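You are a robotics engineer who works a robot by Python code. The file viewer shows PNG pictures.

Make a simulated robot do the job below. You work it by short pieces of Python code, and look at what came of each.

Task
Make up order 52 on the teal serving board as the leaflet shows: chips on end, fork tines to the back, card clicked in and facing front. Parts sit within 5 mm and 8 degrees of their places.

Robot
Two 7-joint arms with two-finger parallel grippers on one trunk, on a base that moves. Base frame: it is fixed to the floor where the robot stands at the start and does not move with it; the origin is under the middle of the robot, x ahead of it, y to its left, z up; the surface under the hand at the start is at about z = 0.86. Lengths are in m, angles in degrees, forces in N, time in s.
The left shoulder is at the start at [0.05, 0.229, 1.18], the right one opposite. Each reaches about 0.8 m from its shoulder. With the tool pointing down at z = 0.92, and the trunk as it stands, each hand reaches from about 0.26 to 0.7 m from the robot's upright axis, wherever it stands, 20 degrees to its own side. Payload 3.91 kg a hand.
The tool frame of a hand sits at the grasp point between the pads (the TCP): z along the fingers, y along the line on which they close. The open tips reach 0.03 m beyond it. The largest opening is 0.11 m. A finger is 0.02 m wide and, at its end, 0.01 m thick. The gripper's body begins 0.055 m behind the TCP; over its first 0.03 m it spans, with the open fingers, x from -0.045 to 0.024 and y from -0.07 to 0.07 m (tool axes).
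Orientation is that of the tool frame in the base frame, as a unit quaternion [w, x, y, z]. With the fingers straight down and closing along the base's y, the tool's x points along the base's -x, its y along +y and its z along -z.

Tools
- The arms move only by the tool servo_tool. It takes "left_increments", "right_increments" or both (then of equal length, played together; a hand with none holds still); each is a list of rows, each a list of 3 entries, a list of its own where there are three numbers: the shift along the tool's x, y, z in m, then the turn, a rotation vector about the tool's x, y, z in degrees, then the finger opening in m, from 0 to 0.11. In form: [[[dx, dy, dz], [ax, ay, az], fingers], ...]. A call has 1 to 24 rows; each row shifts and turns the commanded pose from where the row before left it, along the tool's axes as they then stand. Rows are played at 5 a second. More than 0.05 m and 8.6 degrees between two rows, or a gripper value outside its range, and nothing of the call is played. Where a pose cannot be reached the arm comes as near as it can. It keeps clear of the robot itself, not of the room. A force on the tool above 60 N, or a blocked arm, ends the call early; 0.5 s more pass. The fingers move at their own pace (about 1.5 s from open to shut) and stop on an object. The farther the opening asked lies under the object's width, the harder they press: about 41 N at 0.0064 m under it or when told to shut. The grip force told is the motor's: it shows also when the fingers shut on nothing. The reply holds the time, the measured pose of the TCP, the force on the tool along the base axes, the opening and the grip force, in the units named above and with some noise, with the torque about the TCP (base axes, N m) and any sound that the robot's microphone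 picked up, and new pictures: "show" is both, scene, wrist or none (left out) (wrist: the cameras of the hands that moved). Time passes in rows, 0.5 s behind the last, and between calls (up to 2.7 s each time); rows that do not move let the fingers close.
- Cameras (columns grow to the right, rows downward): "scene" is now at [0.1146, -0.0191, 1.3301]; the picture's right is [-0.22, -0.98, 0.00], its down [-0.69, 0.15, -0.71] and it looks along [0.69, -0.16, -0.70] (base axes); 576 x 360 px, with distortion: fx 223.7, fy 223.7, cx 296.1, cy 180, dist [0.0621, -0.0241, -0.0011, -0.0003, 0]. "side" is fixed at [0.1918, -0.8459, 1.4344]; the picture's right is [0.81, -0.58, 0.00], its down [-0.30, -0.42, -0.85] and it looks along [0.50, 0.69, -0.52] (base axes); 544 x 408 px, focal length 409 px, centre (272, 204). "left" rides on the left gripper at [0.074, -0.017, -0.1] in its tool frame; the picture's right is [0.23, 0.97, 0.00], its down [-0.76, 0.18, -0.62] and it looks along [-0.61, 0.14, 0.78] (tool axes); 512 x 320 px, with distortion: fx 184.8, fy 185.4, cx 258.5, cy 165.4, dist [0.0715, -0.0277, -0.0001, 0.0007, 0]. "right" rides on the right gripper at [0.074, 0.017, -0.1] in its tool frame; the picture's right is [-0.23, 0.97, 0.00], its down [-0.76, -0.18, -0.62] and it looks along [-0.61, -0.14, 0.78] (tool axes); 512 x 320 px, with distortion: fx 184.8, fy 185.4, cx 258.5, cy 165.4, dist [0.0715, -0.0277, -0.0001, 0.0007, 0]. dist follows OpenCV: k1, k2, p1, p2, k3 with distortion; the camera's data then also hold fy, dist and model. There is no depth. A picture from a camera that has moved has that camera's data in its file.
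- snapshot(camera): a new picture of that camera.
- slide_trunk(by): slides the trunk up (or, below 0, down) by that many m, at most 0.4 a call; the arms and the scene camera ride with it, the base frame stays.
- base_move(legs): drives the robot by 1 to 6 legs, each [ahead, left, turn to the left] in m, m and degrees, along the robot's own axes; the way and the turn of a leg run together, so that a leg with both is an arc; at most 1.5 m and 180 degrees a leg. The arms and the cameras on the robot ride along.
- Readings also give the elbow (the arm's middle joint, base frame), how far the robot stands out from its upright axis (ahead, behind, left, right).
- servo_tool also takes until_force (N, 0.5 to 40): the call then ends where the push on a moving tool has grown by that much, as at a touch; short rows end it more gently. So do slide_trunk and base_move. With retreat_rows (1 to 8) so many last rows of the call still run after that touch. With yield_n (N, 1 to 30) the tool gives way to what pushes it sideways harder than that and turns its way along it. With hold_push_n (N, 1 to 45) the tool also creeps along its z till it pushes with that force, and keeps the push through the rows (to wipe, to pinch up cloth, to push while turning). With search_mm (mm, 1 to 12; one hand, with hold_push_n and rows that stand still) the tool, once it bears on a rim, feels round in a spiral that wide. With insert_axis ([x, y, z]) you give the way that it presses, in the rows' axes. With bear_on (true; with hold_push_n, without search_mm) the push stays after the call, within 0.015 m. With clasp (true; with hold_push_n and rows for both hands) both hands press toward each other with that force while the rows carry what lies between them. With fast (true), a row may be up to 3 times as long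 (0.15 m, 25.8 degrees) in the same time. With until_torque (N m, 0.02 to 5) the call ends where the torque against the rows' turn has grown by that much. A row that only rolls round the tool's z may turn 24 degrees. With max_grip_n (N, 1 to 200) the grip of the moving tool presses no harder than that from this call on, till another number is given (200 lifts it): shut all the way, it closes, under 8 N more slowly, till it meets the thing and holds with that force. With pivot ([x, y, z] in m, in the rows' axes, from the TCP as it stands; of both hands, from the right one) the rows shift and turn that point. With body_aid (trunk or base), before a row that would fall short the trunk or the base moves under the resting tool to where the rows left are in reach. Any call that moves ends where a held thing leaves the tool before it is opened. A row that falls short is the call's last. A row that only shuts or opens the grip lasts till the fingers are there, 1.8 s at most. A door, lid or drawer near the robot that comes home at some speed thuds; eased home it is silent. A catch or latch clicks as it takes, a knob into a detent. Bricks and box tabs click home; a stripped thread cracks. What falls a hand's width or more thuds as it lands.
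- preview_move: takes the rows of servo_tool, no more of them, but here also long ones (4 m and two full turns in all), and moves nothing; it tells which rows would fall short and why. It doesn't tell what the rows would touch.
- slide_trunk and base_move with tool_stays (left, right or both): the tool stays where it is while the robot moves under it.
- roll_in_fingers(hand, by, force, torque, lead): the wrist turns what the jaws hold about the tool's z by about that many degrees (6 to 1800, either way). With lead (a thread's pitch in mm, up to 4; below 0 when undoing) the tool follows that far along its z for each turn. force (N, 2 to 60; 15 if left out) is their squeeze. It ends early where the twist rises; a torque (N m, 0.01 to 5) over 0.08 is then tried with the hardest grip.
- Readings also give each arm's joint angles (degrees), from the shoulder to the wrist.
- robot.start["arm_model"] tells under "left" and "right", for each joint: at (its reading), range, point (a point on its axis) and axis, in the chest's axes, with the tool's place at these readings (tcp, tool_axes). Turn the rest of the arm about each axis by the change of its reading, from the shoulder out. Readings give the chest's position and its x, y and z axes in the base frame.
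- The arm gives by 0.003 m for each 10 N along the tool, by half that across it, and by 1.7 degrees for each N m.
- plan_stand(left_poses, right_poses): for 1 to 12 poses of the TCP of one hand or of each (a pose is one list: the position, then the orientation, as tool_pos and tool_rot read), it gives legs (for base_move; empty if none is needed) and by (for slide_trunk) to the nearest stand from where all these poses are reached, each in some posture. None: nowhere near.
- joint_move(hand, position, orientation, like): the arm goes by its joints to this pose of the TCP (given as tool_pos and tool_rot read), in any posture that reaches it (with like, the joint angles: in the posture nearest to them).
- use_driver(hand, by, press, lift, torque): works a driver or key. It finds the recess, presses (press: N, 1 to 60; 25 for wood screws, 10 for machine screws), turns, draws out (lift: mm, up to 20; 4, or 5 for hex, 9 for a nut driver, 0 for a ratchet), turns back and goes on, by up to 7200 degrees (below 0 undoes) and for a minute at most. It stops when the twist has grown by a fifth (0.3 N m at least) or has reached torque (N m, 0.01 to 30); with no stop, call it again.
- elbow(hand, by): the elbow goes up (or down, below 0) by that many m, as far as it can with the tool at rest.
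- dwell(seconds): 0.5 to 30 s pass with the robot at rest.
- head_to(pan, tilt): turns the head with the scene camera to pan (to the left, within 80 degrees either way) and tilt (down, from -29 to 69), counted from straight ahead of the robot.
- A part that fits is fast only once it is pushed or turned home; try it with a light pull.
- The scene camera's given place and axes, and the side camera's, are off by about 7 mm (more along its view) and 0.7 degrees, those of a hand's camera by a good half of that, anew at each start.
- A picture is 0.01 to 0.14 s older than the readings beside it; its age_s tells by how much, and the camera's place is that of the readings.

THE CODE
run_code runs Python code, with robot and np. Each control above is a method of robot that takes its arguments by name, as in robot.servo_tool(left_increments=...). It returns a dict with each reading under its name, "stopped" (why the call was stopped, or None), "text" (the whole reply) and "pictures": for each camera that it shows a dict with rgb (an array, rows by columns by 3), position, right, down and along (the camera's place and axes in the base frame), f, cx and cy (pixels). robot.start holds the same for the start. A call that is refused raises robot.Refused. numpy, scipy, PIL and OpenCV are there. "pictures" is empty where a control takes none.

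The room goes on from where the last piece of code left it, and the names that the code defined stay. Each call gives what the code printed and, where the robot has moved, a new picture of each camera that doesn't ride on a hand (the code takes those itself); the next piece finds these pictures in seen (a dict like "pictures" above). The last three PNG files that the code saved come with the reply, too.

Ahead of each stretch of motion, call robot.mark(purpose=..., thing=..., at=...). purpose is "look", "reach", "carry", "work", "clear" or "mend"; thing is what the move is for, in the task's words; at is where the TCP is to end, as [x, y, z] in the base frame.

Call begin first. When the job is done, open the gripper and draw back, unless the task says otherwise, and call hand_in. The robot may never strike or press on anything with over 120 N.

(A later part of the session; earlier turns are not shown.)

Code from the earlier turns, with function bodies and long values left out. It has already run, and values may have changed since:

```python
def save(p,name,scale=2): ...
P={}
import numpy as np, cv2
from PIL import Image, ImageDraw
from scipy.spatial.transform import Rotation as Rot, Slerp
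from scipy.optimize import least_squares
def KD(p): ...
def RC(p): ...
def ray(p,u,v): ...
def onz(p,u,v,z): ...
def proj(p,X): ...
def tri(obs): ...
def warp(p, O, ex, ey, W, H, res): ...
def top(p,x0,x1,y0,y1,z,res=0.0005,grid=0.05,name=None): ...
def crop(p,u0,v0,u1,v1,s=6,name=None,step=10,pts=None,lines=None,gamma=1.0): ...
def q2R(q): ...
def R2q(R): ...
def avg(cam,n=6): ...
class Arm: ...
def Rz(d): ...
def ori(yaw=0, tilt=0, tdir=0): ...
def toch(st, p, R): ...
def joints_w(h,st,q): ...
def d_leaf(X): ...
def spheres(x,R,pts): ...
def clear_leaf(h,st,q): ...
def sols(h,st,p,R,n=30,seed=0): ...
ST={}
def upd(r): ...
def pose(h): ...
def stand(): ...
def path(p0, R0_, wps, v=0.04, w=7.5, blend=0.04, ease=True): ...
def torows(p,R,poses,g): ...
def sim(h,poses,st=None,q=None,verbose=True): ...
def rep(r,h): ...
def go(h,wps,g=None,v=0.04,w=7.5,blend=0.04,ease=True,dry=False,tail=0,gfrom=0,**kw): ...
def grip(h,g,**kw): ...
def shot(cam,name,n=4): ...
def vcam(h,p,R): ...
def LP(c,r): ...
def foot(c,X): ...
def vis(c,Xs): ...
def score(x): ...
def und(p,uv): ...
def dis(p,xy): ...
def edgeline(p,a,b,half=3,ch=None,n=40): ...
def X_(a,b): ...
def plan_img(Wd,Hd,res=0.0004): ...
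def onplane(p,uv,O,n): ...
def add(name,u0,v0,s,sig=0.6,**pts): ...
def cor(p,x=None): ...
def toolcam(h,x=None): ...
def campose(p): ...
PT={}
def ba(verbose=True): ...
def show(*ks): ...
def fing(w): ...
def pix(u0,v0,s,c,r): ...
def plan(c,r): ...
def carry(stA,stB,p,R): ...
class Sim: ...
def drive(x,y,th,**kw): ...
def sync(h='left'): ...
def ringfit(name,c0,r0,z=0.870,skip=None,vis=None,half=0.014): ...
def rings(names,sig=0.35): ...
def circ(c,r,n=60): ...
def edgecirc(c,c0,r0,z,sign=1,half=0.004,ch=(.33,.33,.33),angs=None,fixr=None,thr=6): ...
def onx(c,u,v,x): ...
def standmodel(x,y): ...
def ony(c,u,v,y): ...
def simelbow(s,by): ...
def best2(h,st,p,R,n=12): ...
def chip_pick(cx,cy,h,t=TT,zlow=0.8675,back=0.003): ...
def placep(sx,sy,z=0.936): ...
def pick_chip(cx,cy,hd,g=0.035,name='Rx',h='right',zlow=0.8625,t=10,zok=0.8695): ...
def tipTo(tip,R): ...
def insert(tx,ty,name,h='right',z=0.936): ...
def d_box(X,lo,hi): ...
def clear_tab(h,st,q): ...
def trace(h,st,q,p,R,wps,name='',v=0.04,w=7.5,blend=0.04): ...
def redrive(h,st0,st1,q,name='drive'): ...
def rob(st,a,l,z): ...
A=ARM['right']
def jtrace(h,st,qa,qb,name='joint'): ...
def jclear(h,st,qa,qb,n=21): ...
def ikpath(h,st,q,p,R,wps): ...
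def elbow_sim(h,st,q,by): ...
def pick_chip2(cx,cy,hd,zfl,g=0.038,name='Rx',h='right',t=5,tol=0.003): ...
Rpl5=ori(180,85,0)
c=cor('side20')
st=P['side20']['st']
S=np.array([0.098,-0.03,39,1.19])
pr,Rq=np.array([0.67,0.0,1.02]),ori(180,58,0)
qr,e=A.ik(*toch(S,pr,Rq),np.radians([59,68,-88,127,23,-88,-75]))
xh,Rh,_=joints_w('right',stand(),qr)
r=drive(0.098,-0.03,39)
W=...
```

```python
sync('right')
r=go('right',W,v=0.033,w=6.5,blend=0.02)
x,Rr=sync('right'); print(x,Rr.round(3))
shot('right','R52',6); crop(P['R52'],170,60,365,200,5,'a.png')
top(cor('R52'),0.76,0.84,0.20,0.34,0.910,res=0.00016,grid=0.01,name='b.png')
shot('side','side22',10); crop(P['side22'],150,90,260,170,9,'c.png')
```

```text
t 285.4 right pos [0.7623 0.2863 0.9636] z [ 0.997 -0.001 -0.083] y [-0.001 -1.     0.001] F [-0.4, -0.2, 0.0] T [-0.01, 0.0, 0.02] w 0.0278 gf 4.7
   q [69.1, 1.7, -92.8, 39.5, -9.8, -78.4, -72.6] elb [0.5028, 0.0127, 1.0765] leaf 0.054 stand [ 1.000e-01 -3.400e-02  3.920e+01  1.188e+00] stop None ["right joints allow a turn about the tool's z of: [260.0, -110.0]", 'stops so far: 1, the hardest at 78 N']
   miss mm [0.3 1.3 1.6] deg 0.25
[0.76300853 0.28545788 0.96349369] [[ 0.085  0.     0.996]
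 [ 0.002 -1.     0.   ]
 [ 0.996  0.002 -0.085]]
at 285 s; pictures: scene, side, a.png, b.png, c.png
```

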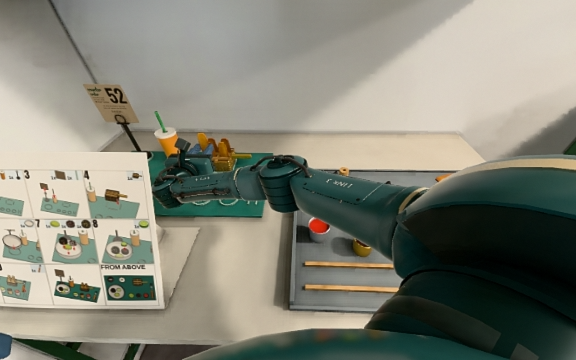

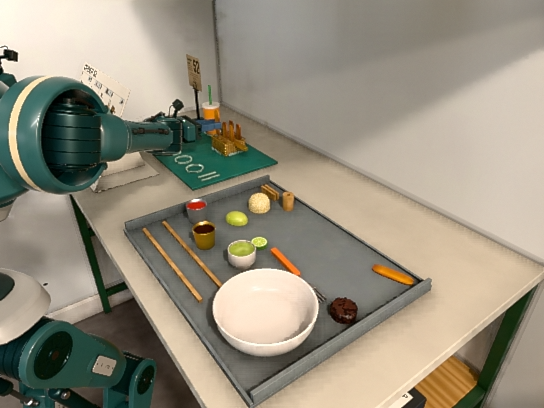

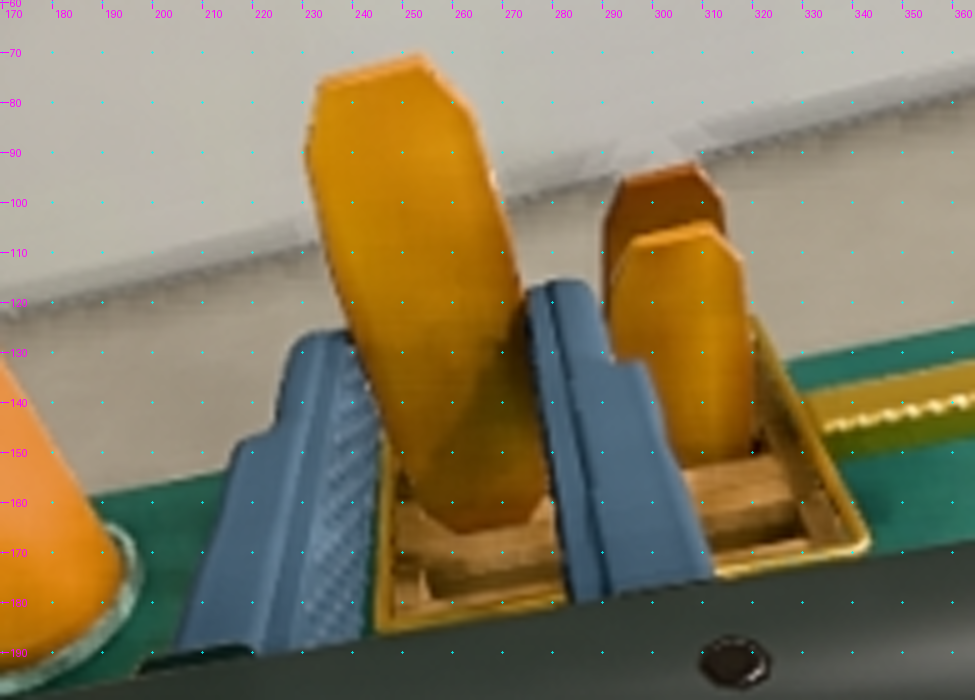

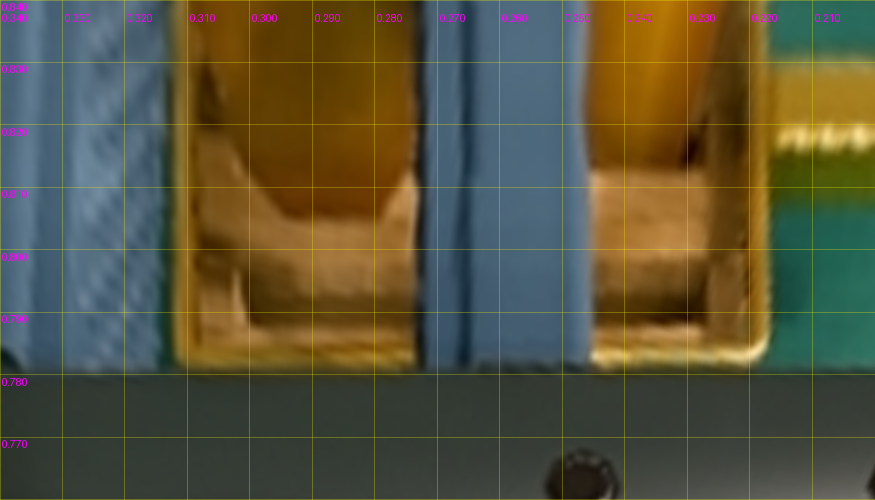

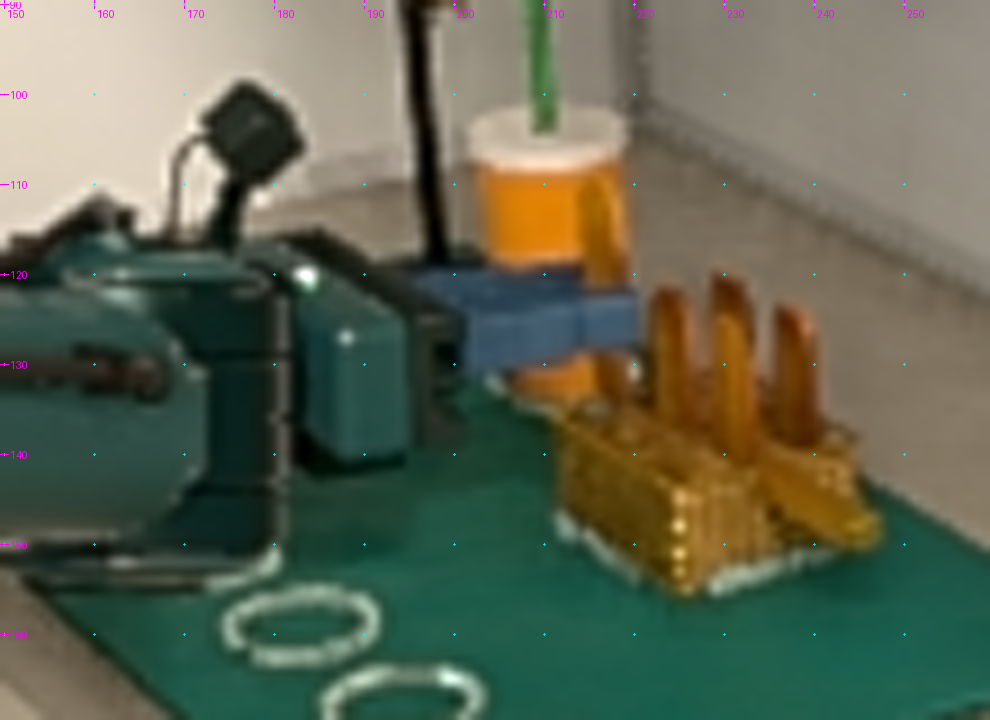

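```python
def insert5(tx,ty,name,h='right',z=0.9325):
    x,Rr=sync(h)
    r=go(h,[(np.array([tx,ty,min(x[2]-0.003,0.957)]),Rpl5),(np.array([tx,ty,z]),Rpl5)],v=0.004,until_force=2.0,blend=0.003)
    x,Rr=sync(h); print(x)
    shot(h,name,6); crop(P[name],170,60,365,200,5,'a.png'); return r
r=insert5(0.7637,0.2843,'R53')
```

```text
t 287.8 right pos [0.7642 0.2833 0.9332] z [ 0.996 -0.004 -0.086] y [-0.004 -1.     0.002] F [0.6, -0.3, 0.4] T [0.03, -0.02, 0.03] w 0.0278 gf 4.9
   q [66.3, -1.8, -93.5, 31.1, -11.4, -74.2, -69.1] elb [0.4868, 0.0237, 1.0626] leaf 0.060 stand [ 1.0000e-01 -3.4000e-02  3.9205e+01  1.1880e+00] stop None ["right joints allow a turn about the tool's z of: [250.0, -110.0]", 'stops so far: 1, the hardest at 78 N']
   miss mm [ 0.5 -1.   0.7] deg 0.26
[0.76333154 0.28453458 0.93244816]
at 288 s; pictures: scene, side, a.png
```

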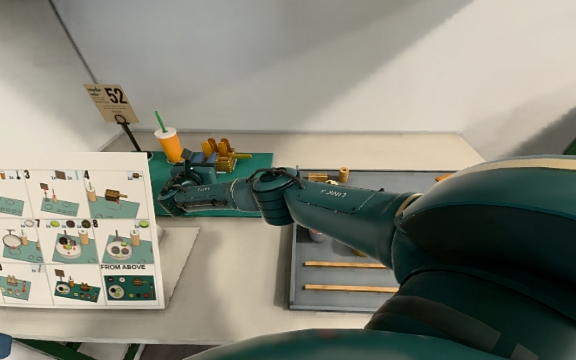

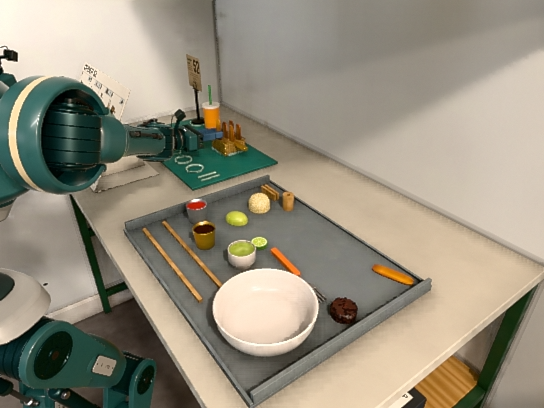

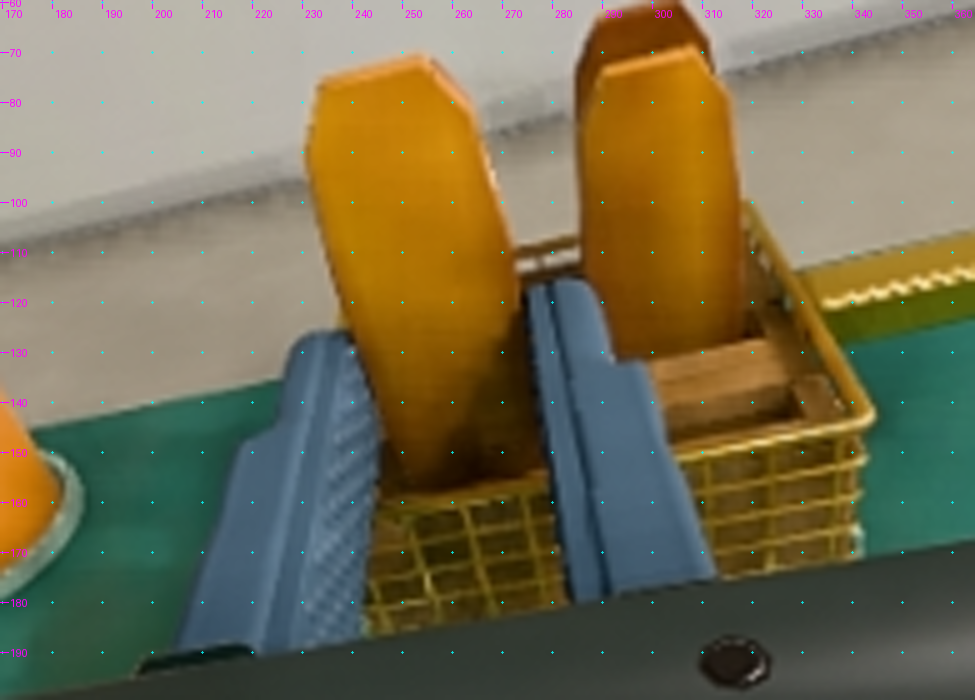

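```python
robot.mark(purpose='clear',thing='chip',at=[0.738,0.284,0.95])
r=grip('right',0.034)
shot('right','R54',4); crop(P['R54'],170,40,365,200,5,'a.png')
x,Rr=sync('right')
p6,R6=chip_pick(0.764,-0.475,107,t=5,back=-0.003,zlow=0.897)
W=[(np.array([0.722,0.17,0.985]),ori(180,74,0)),(np.array([0.72,-0.2,1.02]),ori(150,20,0)),(p6+[0,0.02,0.05],R6),(p6,R6)]
go('right',[(x+[-0.025,0,0.018],Rpl5)]+W+[(p6-[0,0,0.032],R6)],dry=True,blend=0.03)
```

```text
t 288.4 right pos [0.7641 0.2834 0.9332] z [ 0.997 -0.001 -0.083] y [-0.001 -1.     0.001] F [0.5, -0.4, -1.0] T [0.0, 0.01, -0.03] w 0.0337 gf 0.1
   q [66.3, -1.8, -93.5, 31.1, -11.4, -74.2, -69.1] elb [0.4868, 0.0237, 1.0626] leaf 0.060 stand [ 1.0000e-01 -3.4000e-02  3.9205e+01  1.1880e+00] stop None ["right joints allow a turn about the tool's z of: [250.0, -110.0]", 'stops so far: 1, the hardest at 78 N']
sim n 24 err 0.0001 marg 16 leaf 0.034 q [  53.   89.  -82.   41.  118.  -73. -122.] elbow [ 0.495 -0.407  1.176]
every row is in reach
at 289 s; pictures: scene, side, a.png
```

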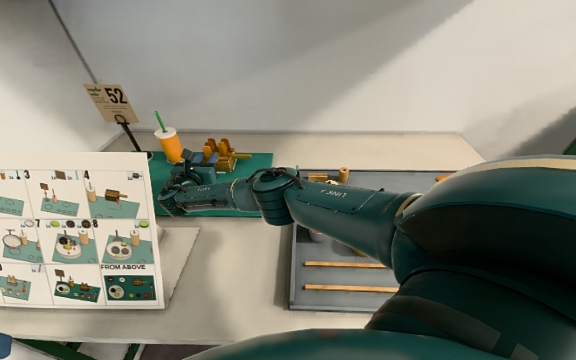

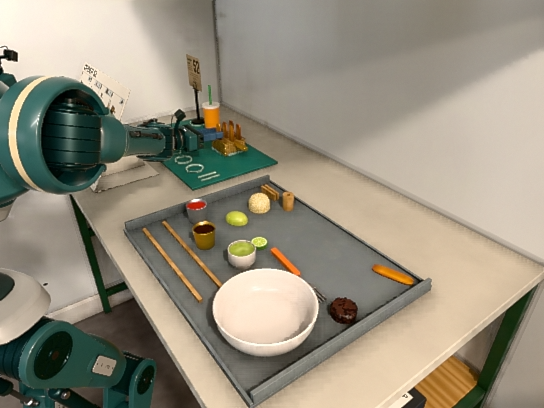

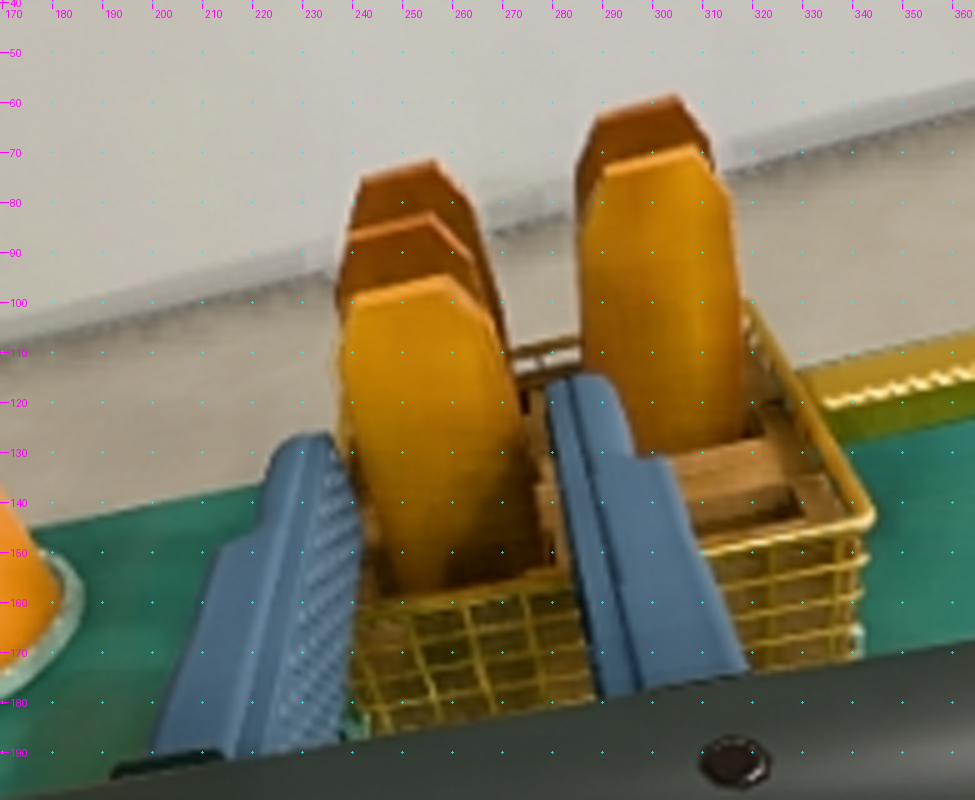

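```python
x,Rr=sync('right')
r=go('right',[(x+[-0.025,0,0.018],Rpl5)],v=0.012)
robot.mark(purpose='reach',thing='chip',at=[0.764,-0.475,0.897])
sync('right')
r=go('right',W,g=0.034,blend=0.03)
x,Rr=sync('right'); print(x,Rr.round(3))
shot('right','R55',6); crop(P['R55'],100,0,420,240,3,'a.png')
top(cor('R55'),0.72,0.82,-0.54,-0.41,0.870,res=0.00015,grid=0.01,name='b.png')
```

```text
t 290.4 right pos [0.7383 0.2862 0.9528] z [ 0.996  0.002 -0.086] y [ 0.001 -1.    -0.004] F [0.2, 0.3, 0.0] T [-0.01, -0.01, 0.03] w 0.0337 gf 0.1
   q [67.3, 2.8, -92.7, 45.1, -11.0, -82.9, -71.8] elb [0.502, 0.0062, 1.0686] leaf 0.046 stand [ 1.0000e-01 -3.4000e-02  3.9205e+01  1.1880e+00] stop None ["right joints allow a turn about the tool's z of: [260.0, -110.0]", 'stops so far: 1, the hardest at 78 N']
   miss mm [0.1 1.5 2.4] deg 0.26
t 295.3 right pos [ 0.7638 -0.4748  0.9271] z [-0.02   0.08  -0.997] y [-0.957 -0.29  -0.004] F [0.2, -0.3, 0.4] T [-0.02, 0.01, -0.04] w 0.0337 gf 0.1
   q [57.5, 91.9, -80.6, 43.6, 112.3, -77.2, -119.2] elb [0.4872, -0.4127, 1.1879] leaf 0.426 stand [ 9.90e-02 -3.40e-02  3.92e+01  1.19e+00] stop None ["right joints allow a turn about the tool's z of: [290.0, -50.0]", 'stops so far: 1, the hardest at 78 N']
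   miss mm [-0.1 -0.2 -0.7] deg 0.38
[ 0.76404832 -0.47576592  0.92543109] [[ 0.289 -0.957 -0.021]
 [-0.954 -0.29   0.081]
 [-0.084 -0.003 -0.996]]
at 295 s; pictures: scene, side, a.png, b.png
```

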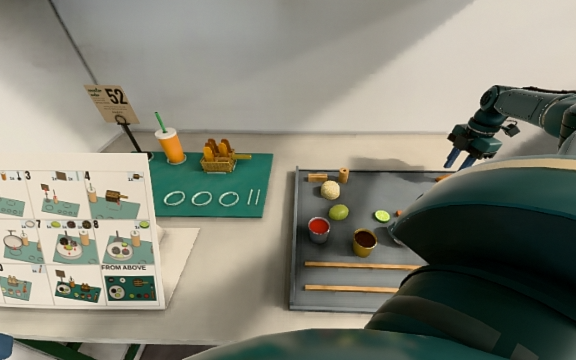

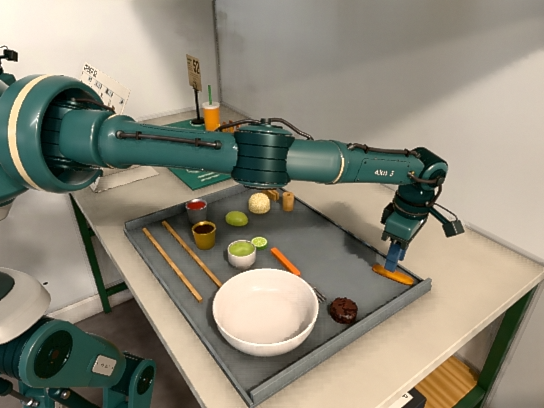

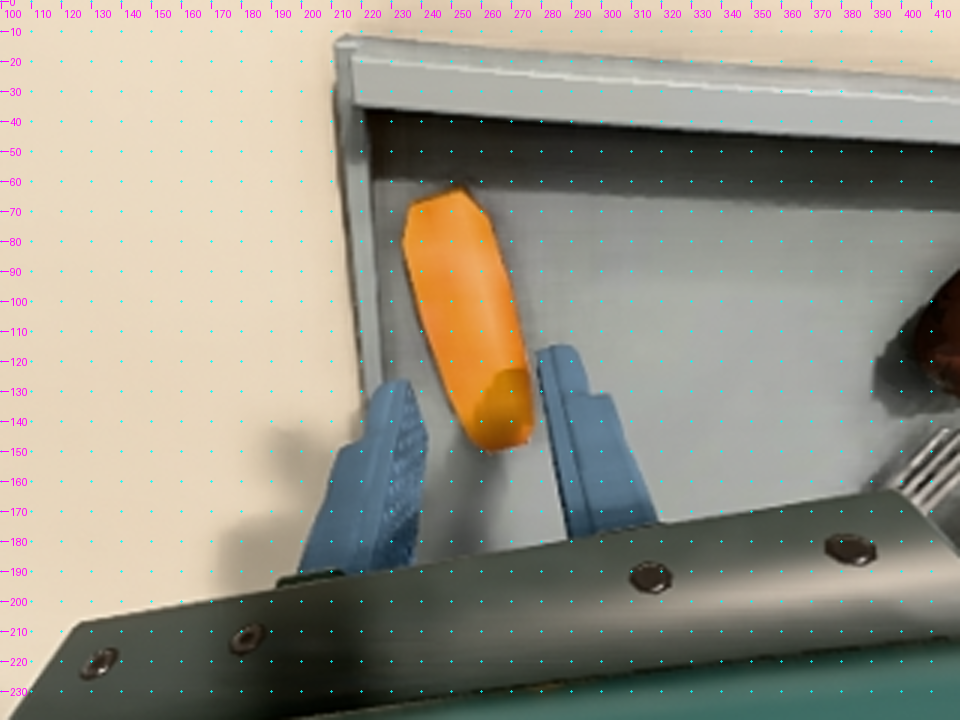

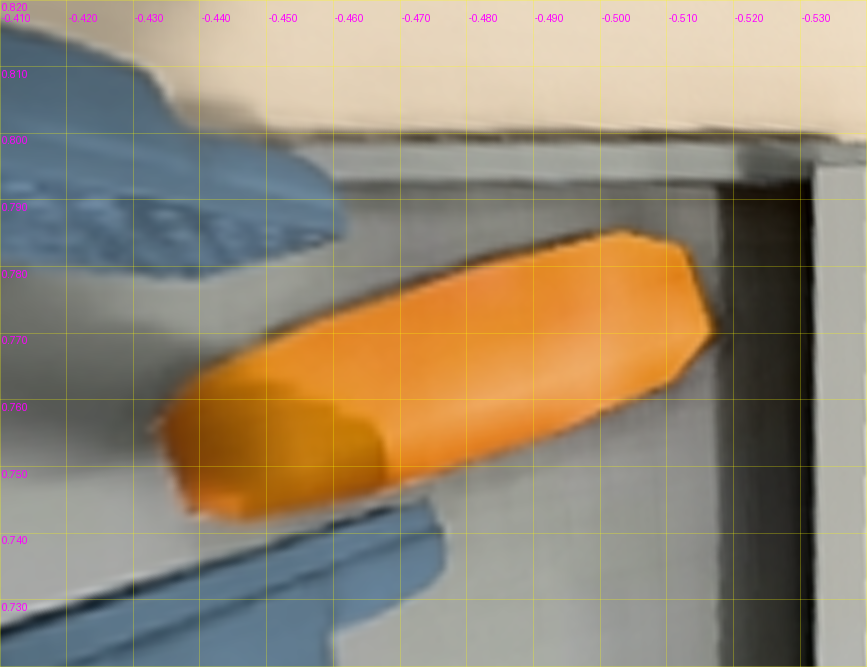

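```python
p,R=chip_pick(0.7630,-0.4753,108.5,t=5,zlow=0.8755,back=-0.004)
sync('right')
r=go('right',[(p,R)],v=0.005,until_force=2.0)
x,Rr=sync('right'); print(x+Rr@[0.01,0,0.03])
shot('right','R56',6)
pts=np.array([x+Rr@[a,b,0.03] for a in (-0.01,0.01) for b in (-0.0265,-0.0168,0.0168,0.0265)])
im=top(cor('R56'),0.72,0.82,-0.54,-0.41,0.870,res=0.00015,grid=0.01); d=ImageDraw.Draw(im)
for X in pts:
    cc,rr=(-0.41-X[1])/0.00015,(0.82-X[0])/0.00015; d.ellipse([cc-3,rr-3,cc+3,rr+3],fill=(255,0,0))
im.save('b.png')
```

```text
t 296.8 right pos [ 0.761  -0.4729  0.9082] z [-0.03   0.085 -0.996] y [-0.949 -0.316  0.001] F [1.2, -0.6, -0.3] T [-0.03, -0.04, -0.01] w 0.0337 gf 0.0
   q [55.4, 91.1, -82.9, 43.7, 115.7, -74.7, -121.3] elb [0.4897, -0.4086, 1.1855] leaf 0.426 stand [ 9.9000e-02 -3.3000e-02  3.9205e+01  1.1900e+00] stop None ["right joints allow a turn about the tool's z of: [290.0, -50.0]", 'stops so far: 1, the hardest at 78 N']
   miss mm [-1.6  1.1  1.9] deg 0.21
[ 0.76266886 -0.47952415  0.87766403]
at 297 s; pictures: scene, side, b.png
```

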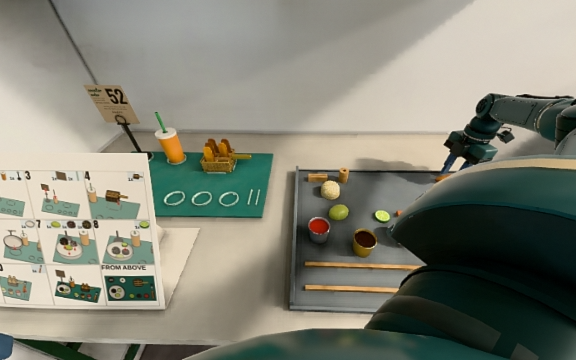

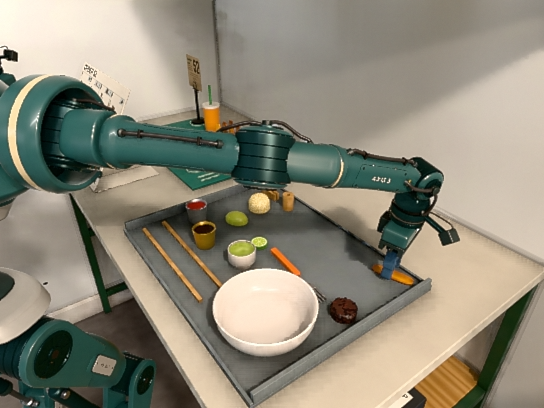

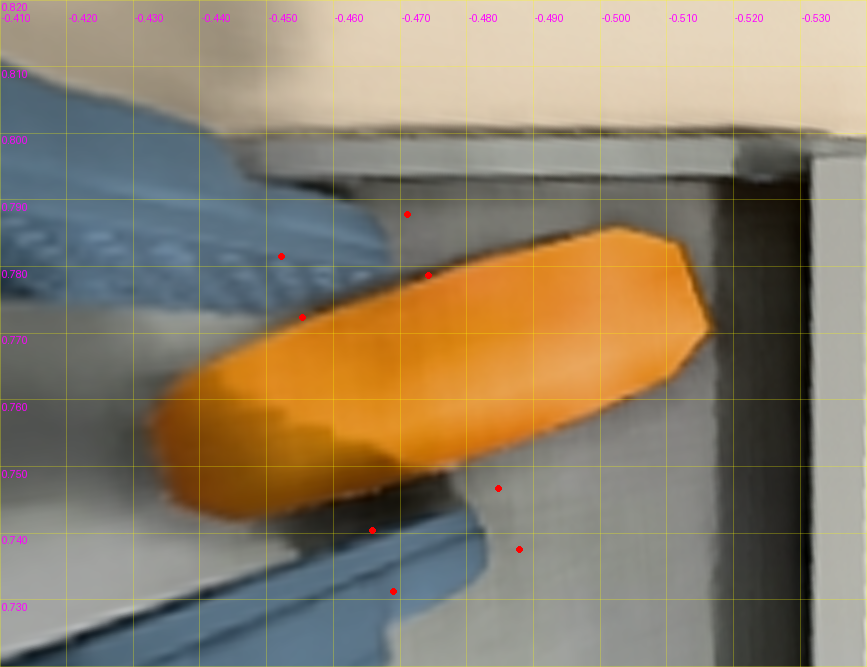

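```python
x,Rr=sync('right')
sh=0.0026*np.array([np.cos(np.radians(18.5)),np.sin(np.radians(18.5)),0])+0.001*np.array([0.317,-0.948,0])
r=go('right',[(x+sh+[0,0,-0.003],R),(x+sh+[0,0,-0.0145],R)],v=0.0025,until_force=2.0,blend=0.002)
x,Rr=sync('right'); lc=x+Rr@[0.01,0,0.03]; print(lc)
if lc[2]<0.8685 and r['stopped']: r=grip('right',0.0,max_grip_n=5)
shot('right','R57',4); crop(P['R57'],180,50,360,200,5,'a.png')
```

```text
t 298.7 right pos [ 0.7641 -0.4753  0.8986] z [-0.022  0.08  -0.997] y [-0.948 -0.317 -0.005] F [0.5, 1.1, -0.1] T [-0.02, 0.01, 0.01] w 0.0337 gf 0.1
   q [54.2, 89.9, -83.7, 41.9, 117.0, -73.0, -122.4] elb [0.493, -0.4115, 1.1795] leaf 0.426 stand [ 9.9000e-02 -3.3000e-02  3.9205e+01  1.1900e+00] stop stopped in row 7 (right hand): the force on the tool changed by as much as was asked; the commanded pose now lies on the row's line, as far along as the tool got ["right joints allow a turn about the tool's z of: [290.0, -50.0]", 'stops so far: 1, the hardest at 78 N', "stopped in row 7 (right hand): the force on the tool changed by as much as was asked; the commanded pose now lies on the row's line, as far along as the tool got"]
   miss mm [ 0.8 -2.5  4.6] deg 0.40
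[ 0.76526872 -0.48261158  0.86765644]
t 299.5 right pos [ 0.7633 -0.473   0.8987] z [-0.023  0.078 -0.997] y [-0.948 -0.317 -0.003] F [-0.1, -0.5, 0.4] T [0.0, 0.03, 0.02] w 0.0279 gf 4.4
   q [54.2, 90.0, -83.7, 42.4, 116.9, -72.9, -122.1] elb [0.493, -0.4115, 1.1795] leaf 0.426 stand [ 9.9000e-02 -3.3000e-02  3.9205e+01  1.1900e+00] stop None ["right joints allow a turn about the tool's z of: [290.0, -50.0]", 'stops so far: 1, the hardest at 78 N']
at 300 s; pictures: scene, side, a.png
```

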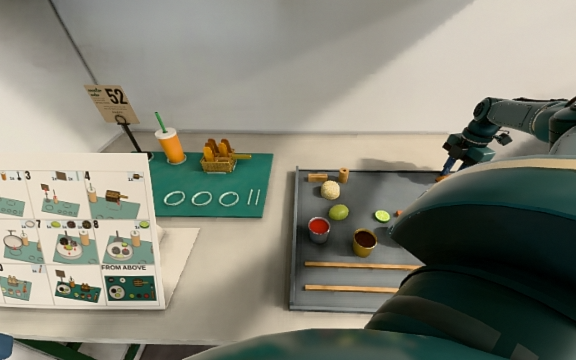

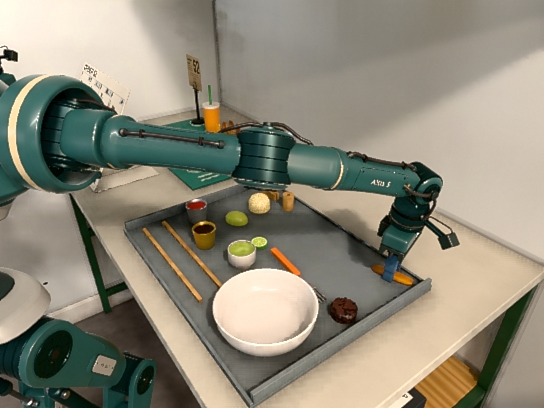

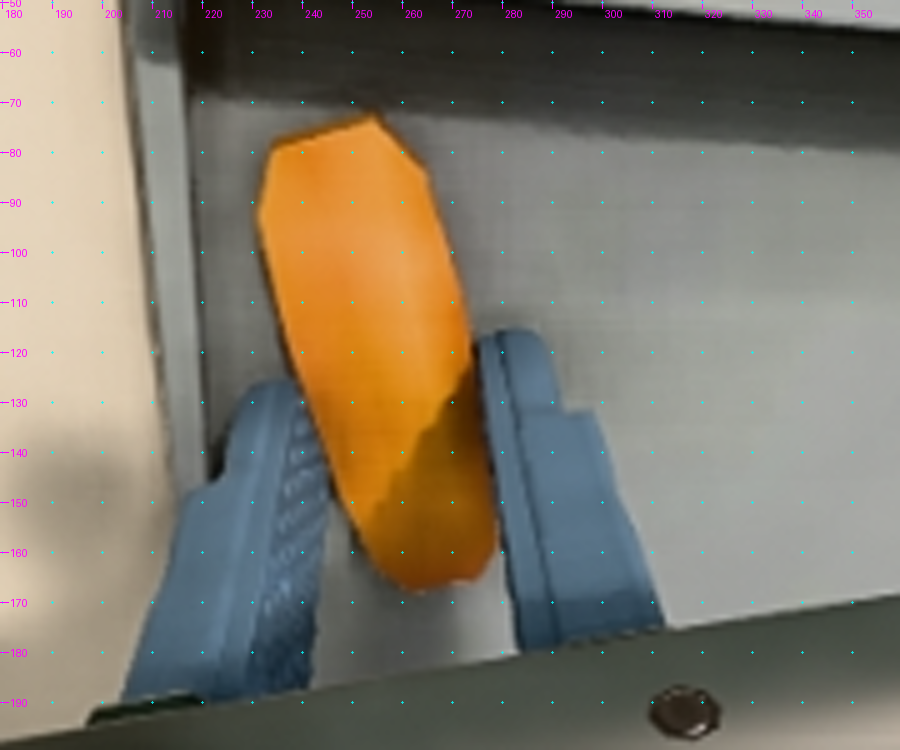

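```python
robot.mark(purpose='carry',thing='chip',at=[0.7635,0.244,0.933])
x,Rr=sync('right')
W=[(x+[-0.004,0.006,0.06],None),(np.array([0.72,-0.2,1.02]),ori(150,20,0)),(np.array([0.745,0.18,0.995]),ori(180,80,0)),(np.array([0.763,0.244,0.985]),Rpl5),(np.array([0.763,0.244,0.962]),Rpl5)]
go('right',W,v=0.035,w=6.5,blend=0.02,dry=True)
r=go('right',W,v=0.035,w=6.5,blend=0.02)
x,Rr=sync('right'); print(x,Rr.round(3))
shot('right','R58',6); crop(P['R58'],170,60,365,200,5,'a.png')
top(cor('R58'),0.76,0.84,0.20,0.34,0.910,res=0.00016,grid=0.01,name='b.png')
```

```text
sim n 25 err 0.0001 marg 18 leaf 0.052 q [ 66.  13. -89.  57. -14. -84. -74.] elbow [ 0.531 -0.04   1.067]
every row is in reach
t 306.0 right pos [0.7658 0.245  0.966 ] z [ 0.997  0.006 -0.083] y [ 0.005 -1.    -0.006] F [0.5, 0.5, -0.6] T [0.0, 0.0, -0.01] w 0.0278 gf 4.5
   q [66.8, 12.8, -89.2, 56.5, -13.7, -83.9, -74.1] elb [0.5351, -0.0408, 1.0711] leaf 0.072 stand [ 9.90e-02 -3.40e-02  3.92e+01  1.19e+00] stop None ["right joints allow a turn about the tool's z of: [270.0, -120.0]", 'stops so far: 1, the hardest at 78 N']
   miss mm [2.8 1.  4. ] deg 0.51
[0.76399699 0.2444757  0.96560938] [[ 0.084  0.003  0.996]
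 [-0.007 -1.     0.004]
 [ 0.996 -0.007 -0.084]]
at 306 s; pictures: scene, side, a.png, b.png
```

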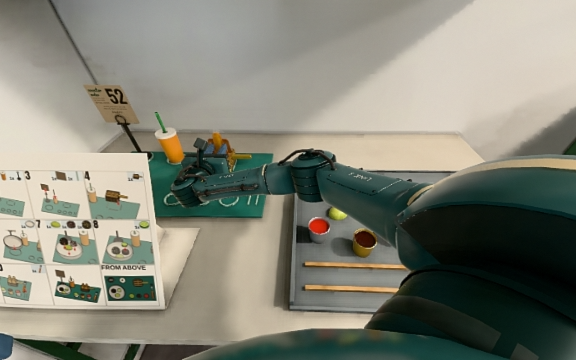

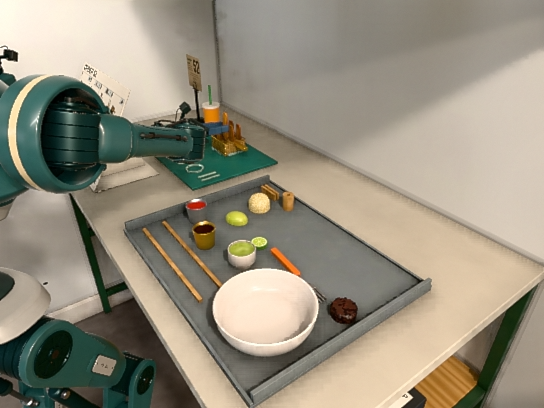

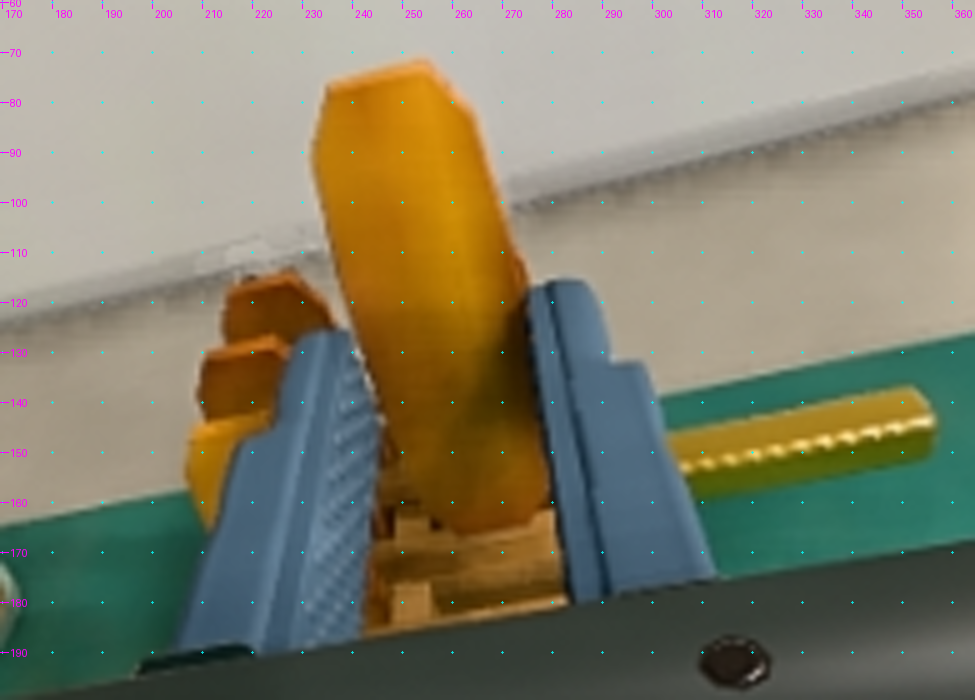

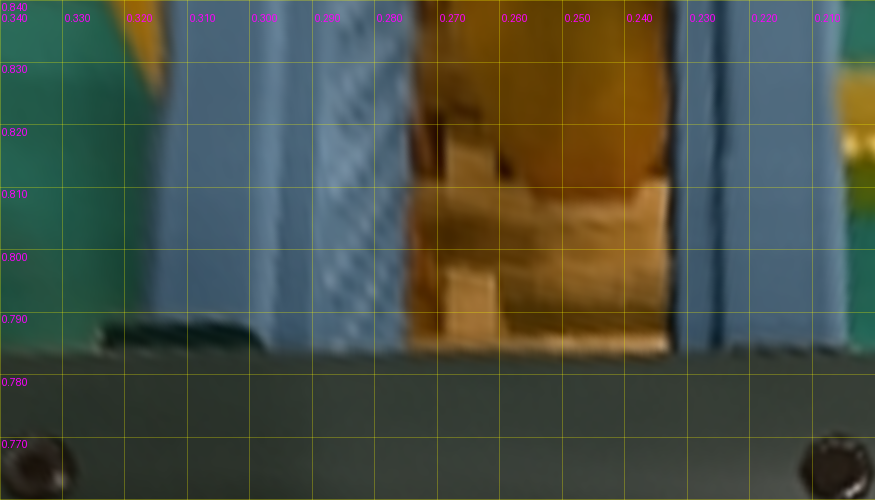

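```python
r=insert5(0.7618,0.2442,'R59',z=0.9335)
```

```text
t 308.4 right pos [0.7618 0.2449 0.9339] z [ 0.996  0.003 -0.095] y [ 0.003 -1.     0.003] F [-0.1, 0.0, 0.8] T [0.01, -0.02, -0.01] w 0.0278 gf 3.9
   q [64.1, 10.8, -89.9, 52.3, -14.8, -82.1, -71.7] elb [0.5246, -0.0353, 1.0548] leaf 0.082 stand [ 9.9000e-02 -3.3000e-02  3.9205e+01  1.1900e+00] stop None ["right joints allow a turn about the tool's z of: [260.0, -120.0]", 'stops so far: 1, the hardest at 78 N']
   miss mm [0.  0.7 0.4] deg 0.49
[0.76094836 0.24434364 0.9339665 ]
at 308 s; pictures: scene, side, a.png
```

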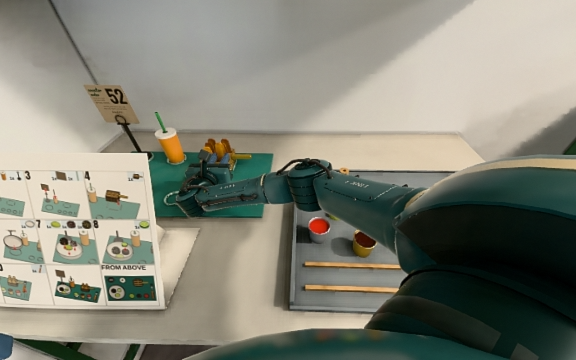

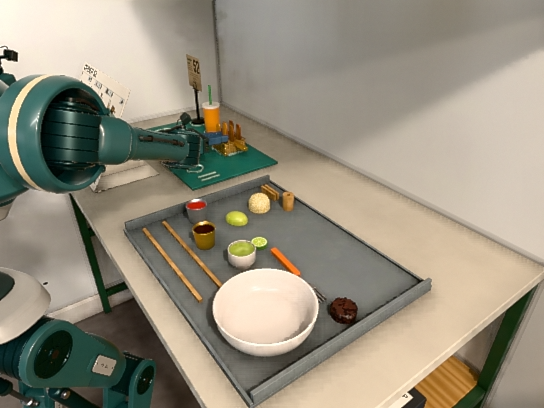

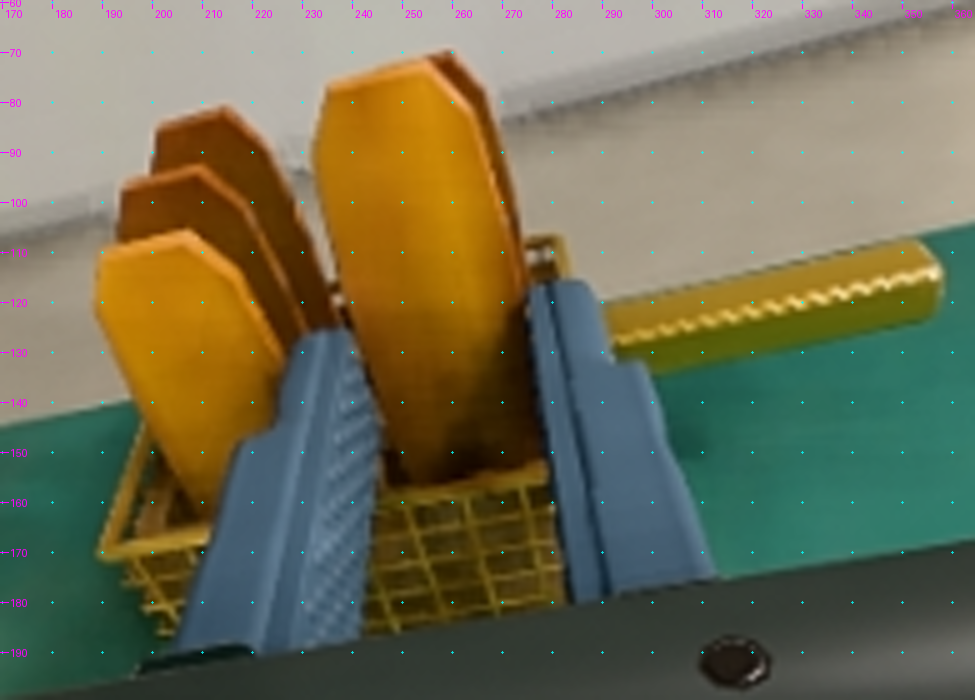

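```python
robot.mark(purpose='clear',thing='chip',at=[0.736,0.244,0.952])
r=grip('right',0.033)
shot('right','R60',4); crop(P['R60'],170,40,365,200,5,'a.png')
crop(P['side21'],200,255,330,365,8,'b.png',gamma=2.0)
crop(P['R5'],310,0,512,140,5,'c.png',gamma=2.0)
print([(k,PT[k].round(4).tolist()) for k in PT if 'bow' in k.lower()])
```

```text
t 309.0 right pos [0.7618 0.2448 0.9339] z [ 0.996  0.003 -0.095] y [ 0.003 -1.     0.003] F [0.3, -1.0, 0.7] T [-0.02, -0.03, 0.01] w 0.0324 gf 0.0
   q [64.1, 10.9, -89.9, 52.4, -14.8, -82.1, -71.7] elb [0.5246, -0.0353, 1.0548] leaf 0.082 stand [ 9.9000e-02 -3.4000e-02  3.9205e+01  1.1900e+00] stop None ["right joints allow a turn about the tool's z of: [260.0, -120.0]", 'stops so far: 1, the hardest at 78 N']
[('bowlr', [0.7007, 0.5069, 0.8724])]
at 309 s; pictures: scene, side, a.png, b.png, c.png
```

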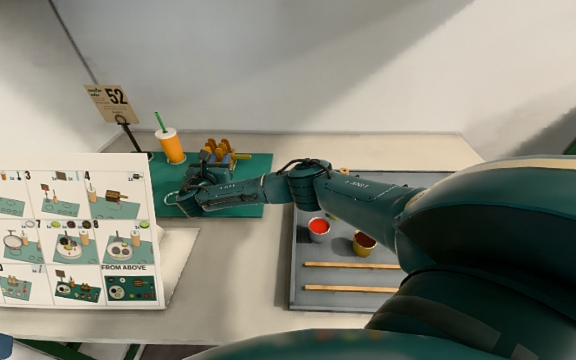

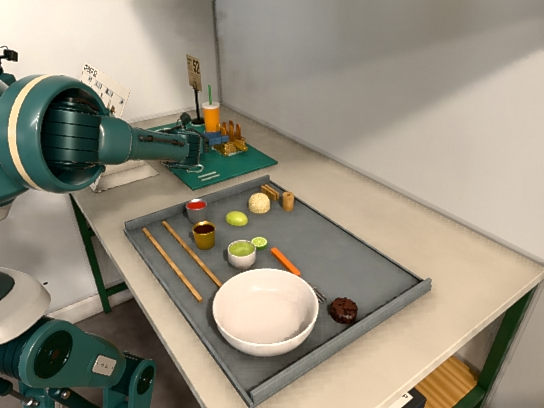

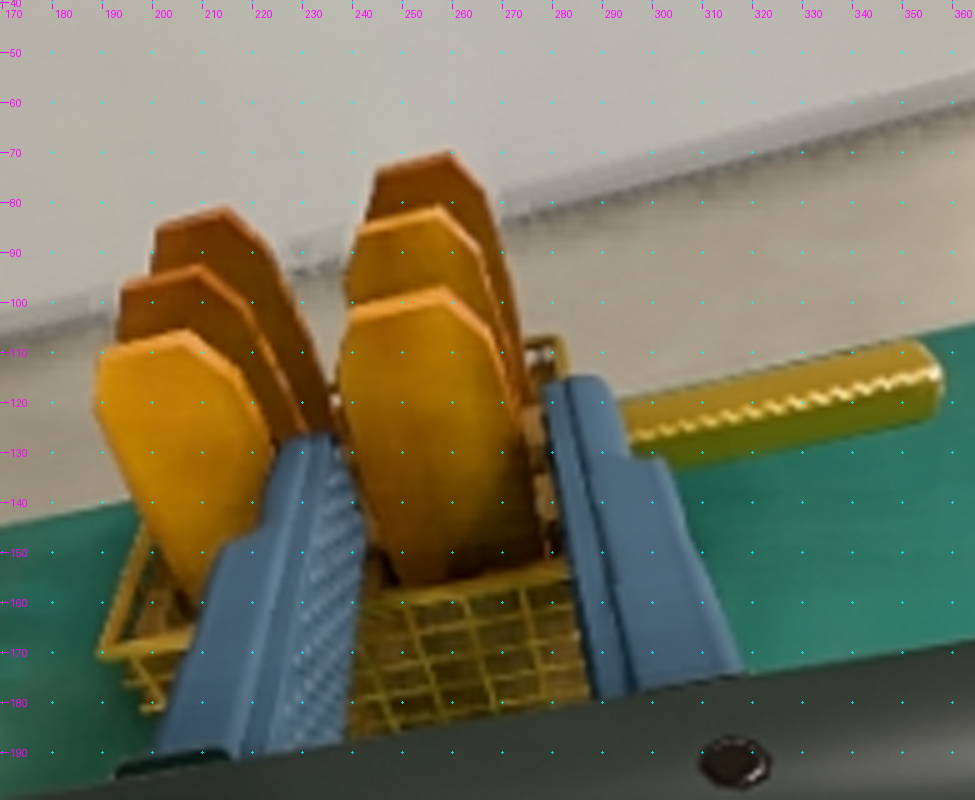

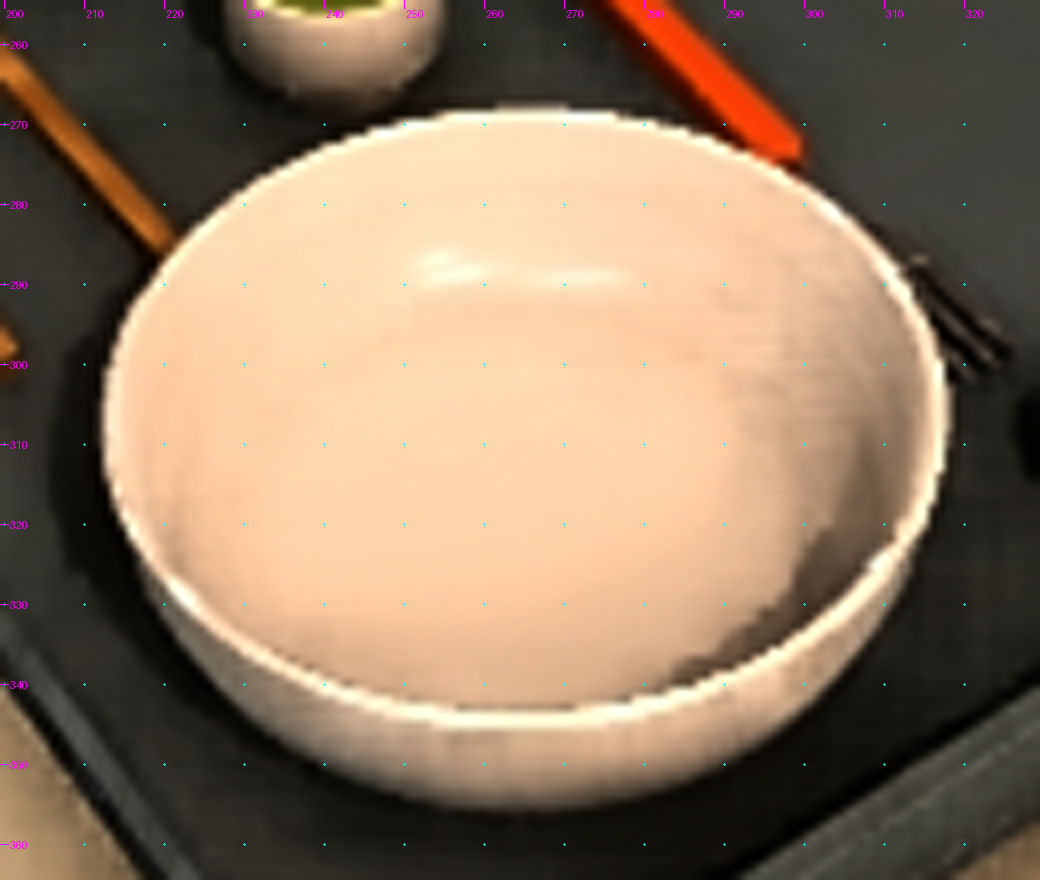

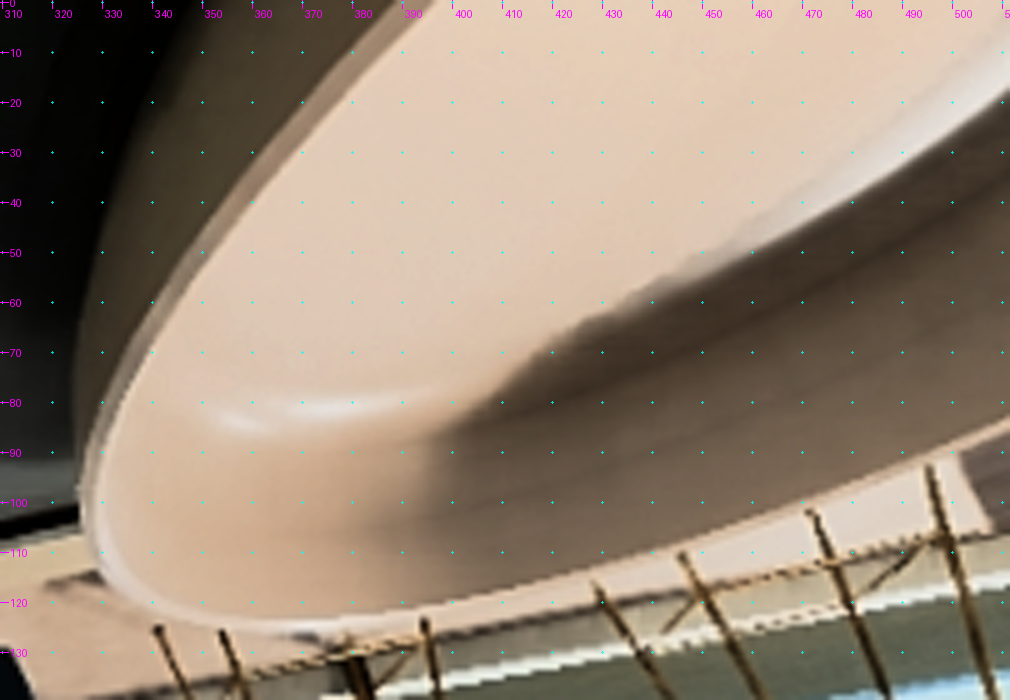

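```python
def px(u0,v0,s,L): return [(u0+c/s-.5,v0+r/s-.5) for c,r in L]
side_pts=px(200,255,8,[(102,420),(120,320),(180,238),(300,157),(420,117),(530,104),(650,116),(760,160),(880,246),(940,350),(950,410),(925,520),(860,600),(750,680),(620,722),(520,730),(400,716),(270,675),(170,600),(115,500)])
r5_pts=px(310,0,5,[(400,0),(300,115),(200,240),(125,360),(85,460),(80,500),(105,580),(170,622),(300,635),(500,608),(700,550),(900,475),(1005,428)])
def fitrim(obs,x0):
    def f(x):
        r=[]
        for n,pts in obs:
            c=cor(n)
            for u,v in pts:
                X=onz(c,u,v,x[2]); r.append(np.linalg.norm(X[:2]-x[:2])-x[3])
        return np.array(r)
    s=least_squares(f,x0,loss='soft_l1',f_scale=0.001); return s.x,np.round(s.fun*1000,1)
xb,e=fitrim([('side21',side_pts),('R5',r5_pts)],[0.5,-0.43,0.92,0.09]); print(xb,e)
# outline -> profile
def profile(n,pts):
    c=cor(n); out=[]
    for u,v in pts:
        o,d=ray(c,u,v); zs=np.arange(0.866,0.93,0.004)
        out.append([np.linalg.norm((o+d*(z-o[2])/d[2])[:2]-xb[:2]) for z in zs])
    return zs,np.min(out,axis=0)
sil=px(200,255,8,[(140,580),(190,660),(260,730),(350,778),(440,803),(520,812),(620,803),(720,765),(800,710),(870,635),(912,570)])
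zs,p1=profile('side21',sil)
sil2=px(310,0,5,[(185,0),(140,100),(105,200),(82,300),(74,380),(78,450)])
zs,p2=profile('R5',sil2)
for z,a,b in zip(zs,p1,p2): print('%.3f %.4f %.4f'%(z,a,b))
```

```text
[ 0.47602952 -0.43130434  0.9220726   0.09021783] [-1.2 -0.1 -0.4 -0.8 -0.3  0.7  1.  -1.  -0.2  0.1  0.4  0.5 -0.6  0.2
  0.3  0.  -0.5  0.5  0.3 -1.1  0.1 -0.2 -0.   0.   0.2  0.1  0.   0.5
  0.9  2.8  1.  -1.4 -3.3]
0.866 0.0647 0.0693
0.870 0.0677 0.0717
0.874 0.0708 0.0742
0.878 0.0738 0.0767
0.882 0.0768 0.0792
0.886 0.0798 0.0814
0.890 0.0819 0.0833
0.894 0.0839 0.0848
0.898 0.0855 0.0863
0.902 0.0866 0.0872
0.906 0.0875 0.0879
0.910 0.0886 0.0882
0.914 0.0898 0.0890
0.918 0.0911 0.0902
0.922 0.0926 0.0918
0.926 0.0941 0.0938
0.930 0.0958 0.0961
at 309 s; pictures: none, as the robot has not moved
```

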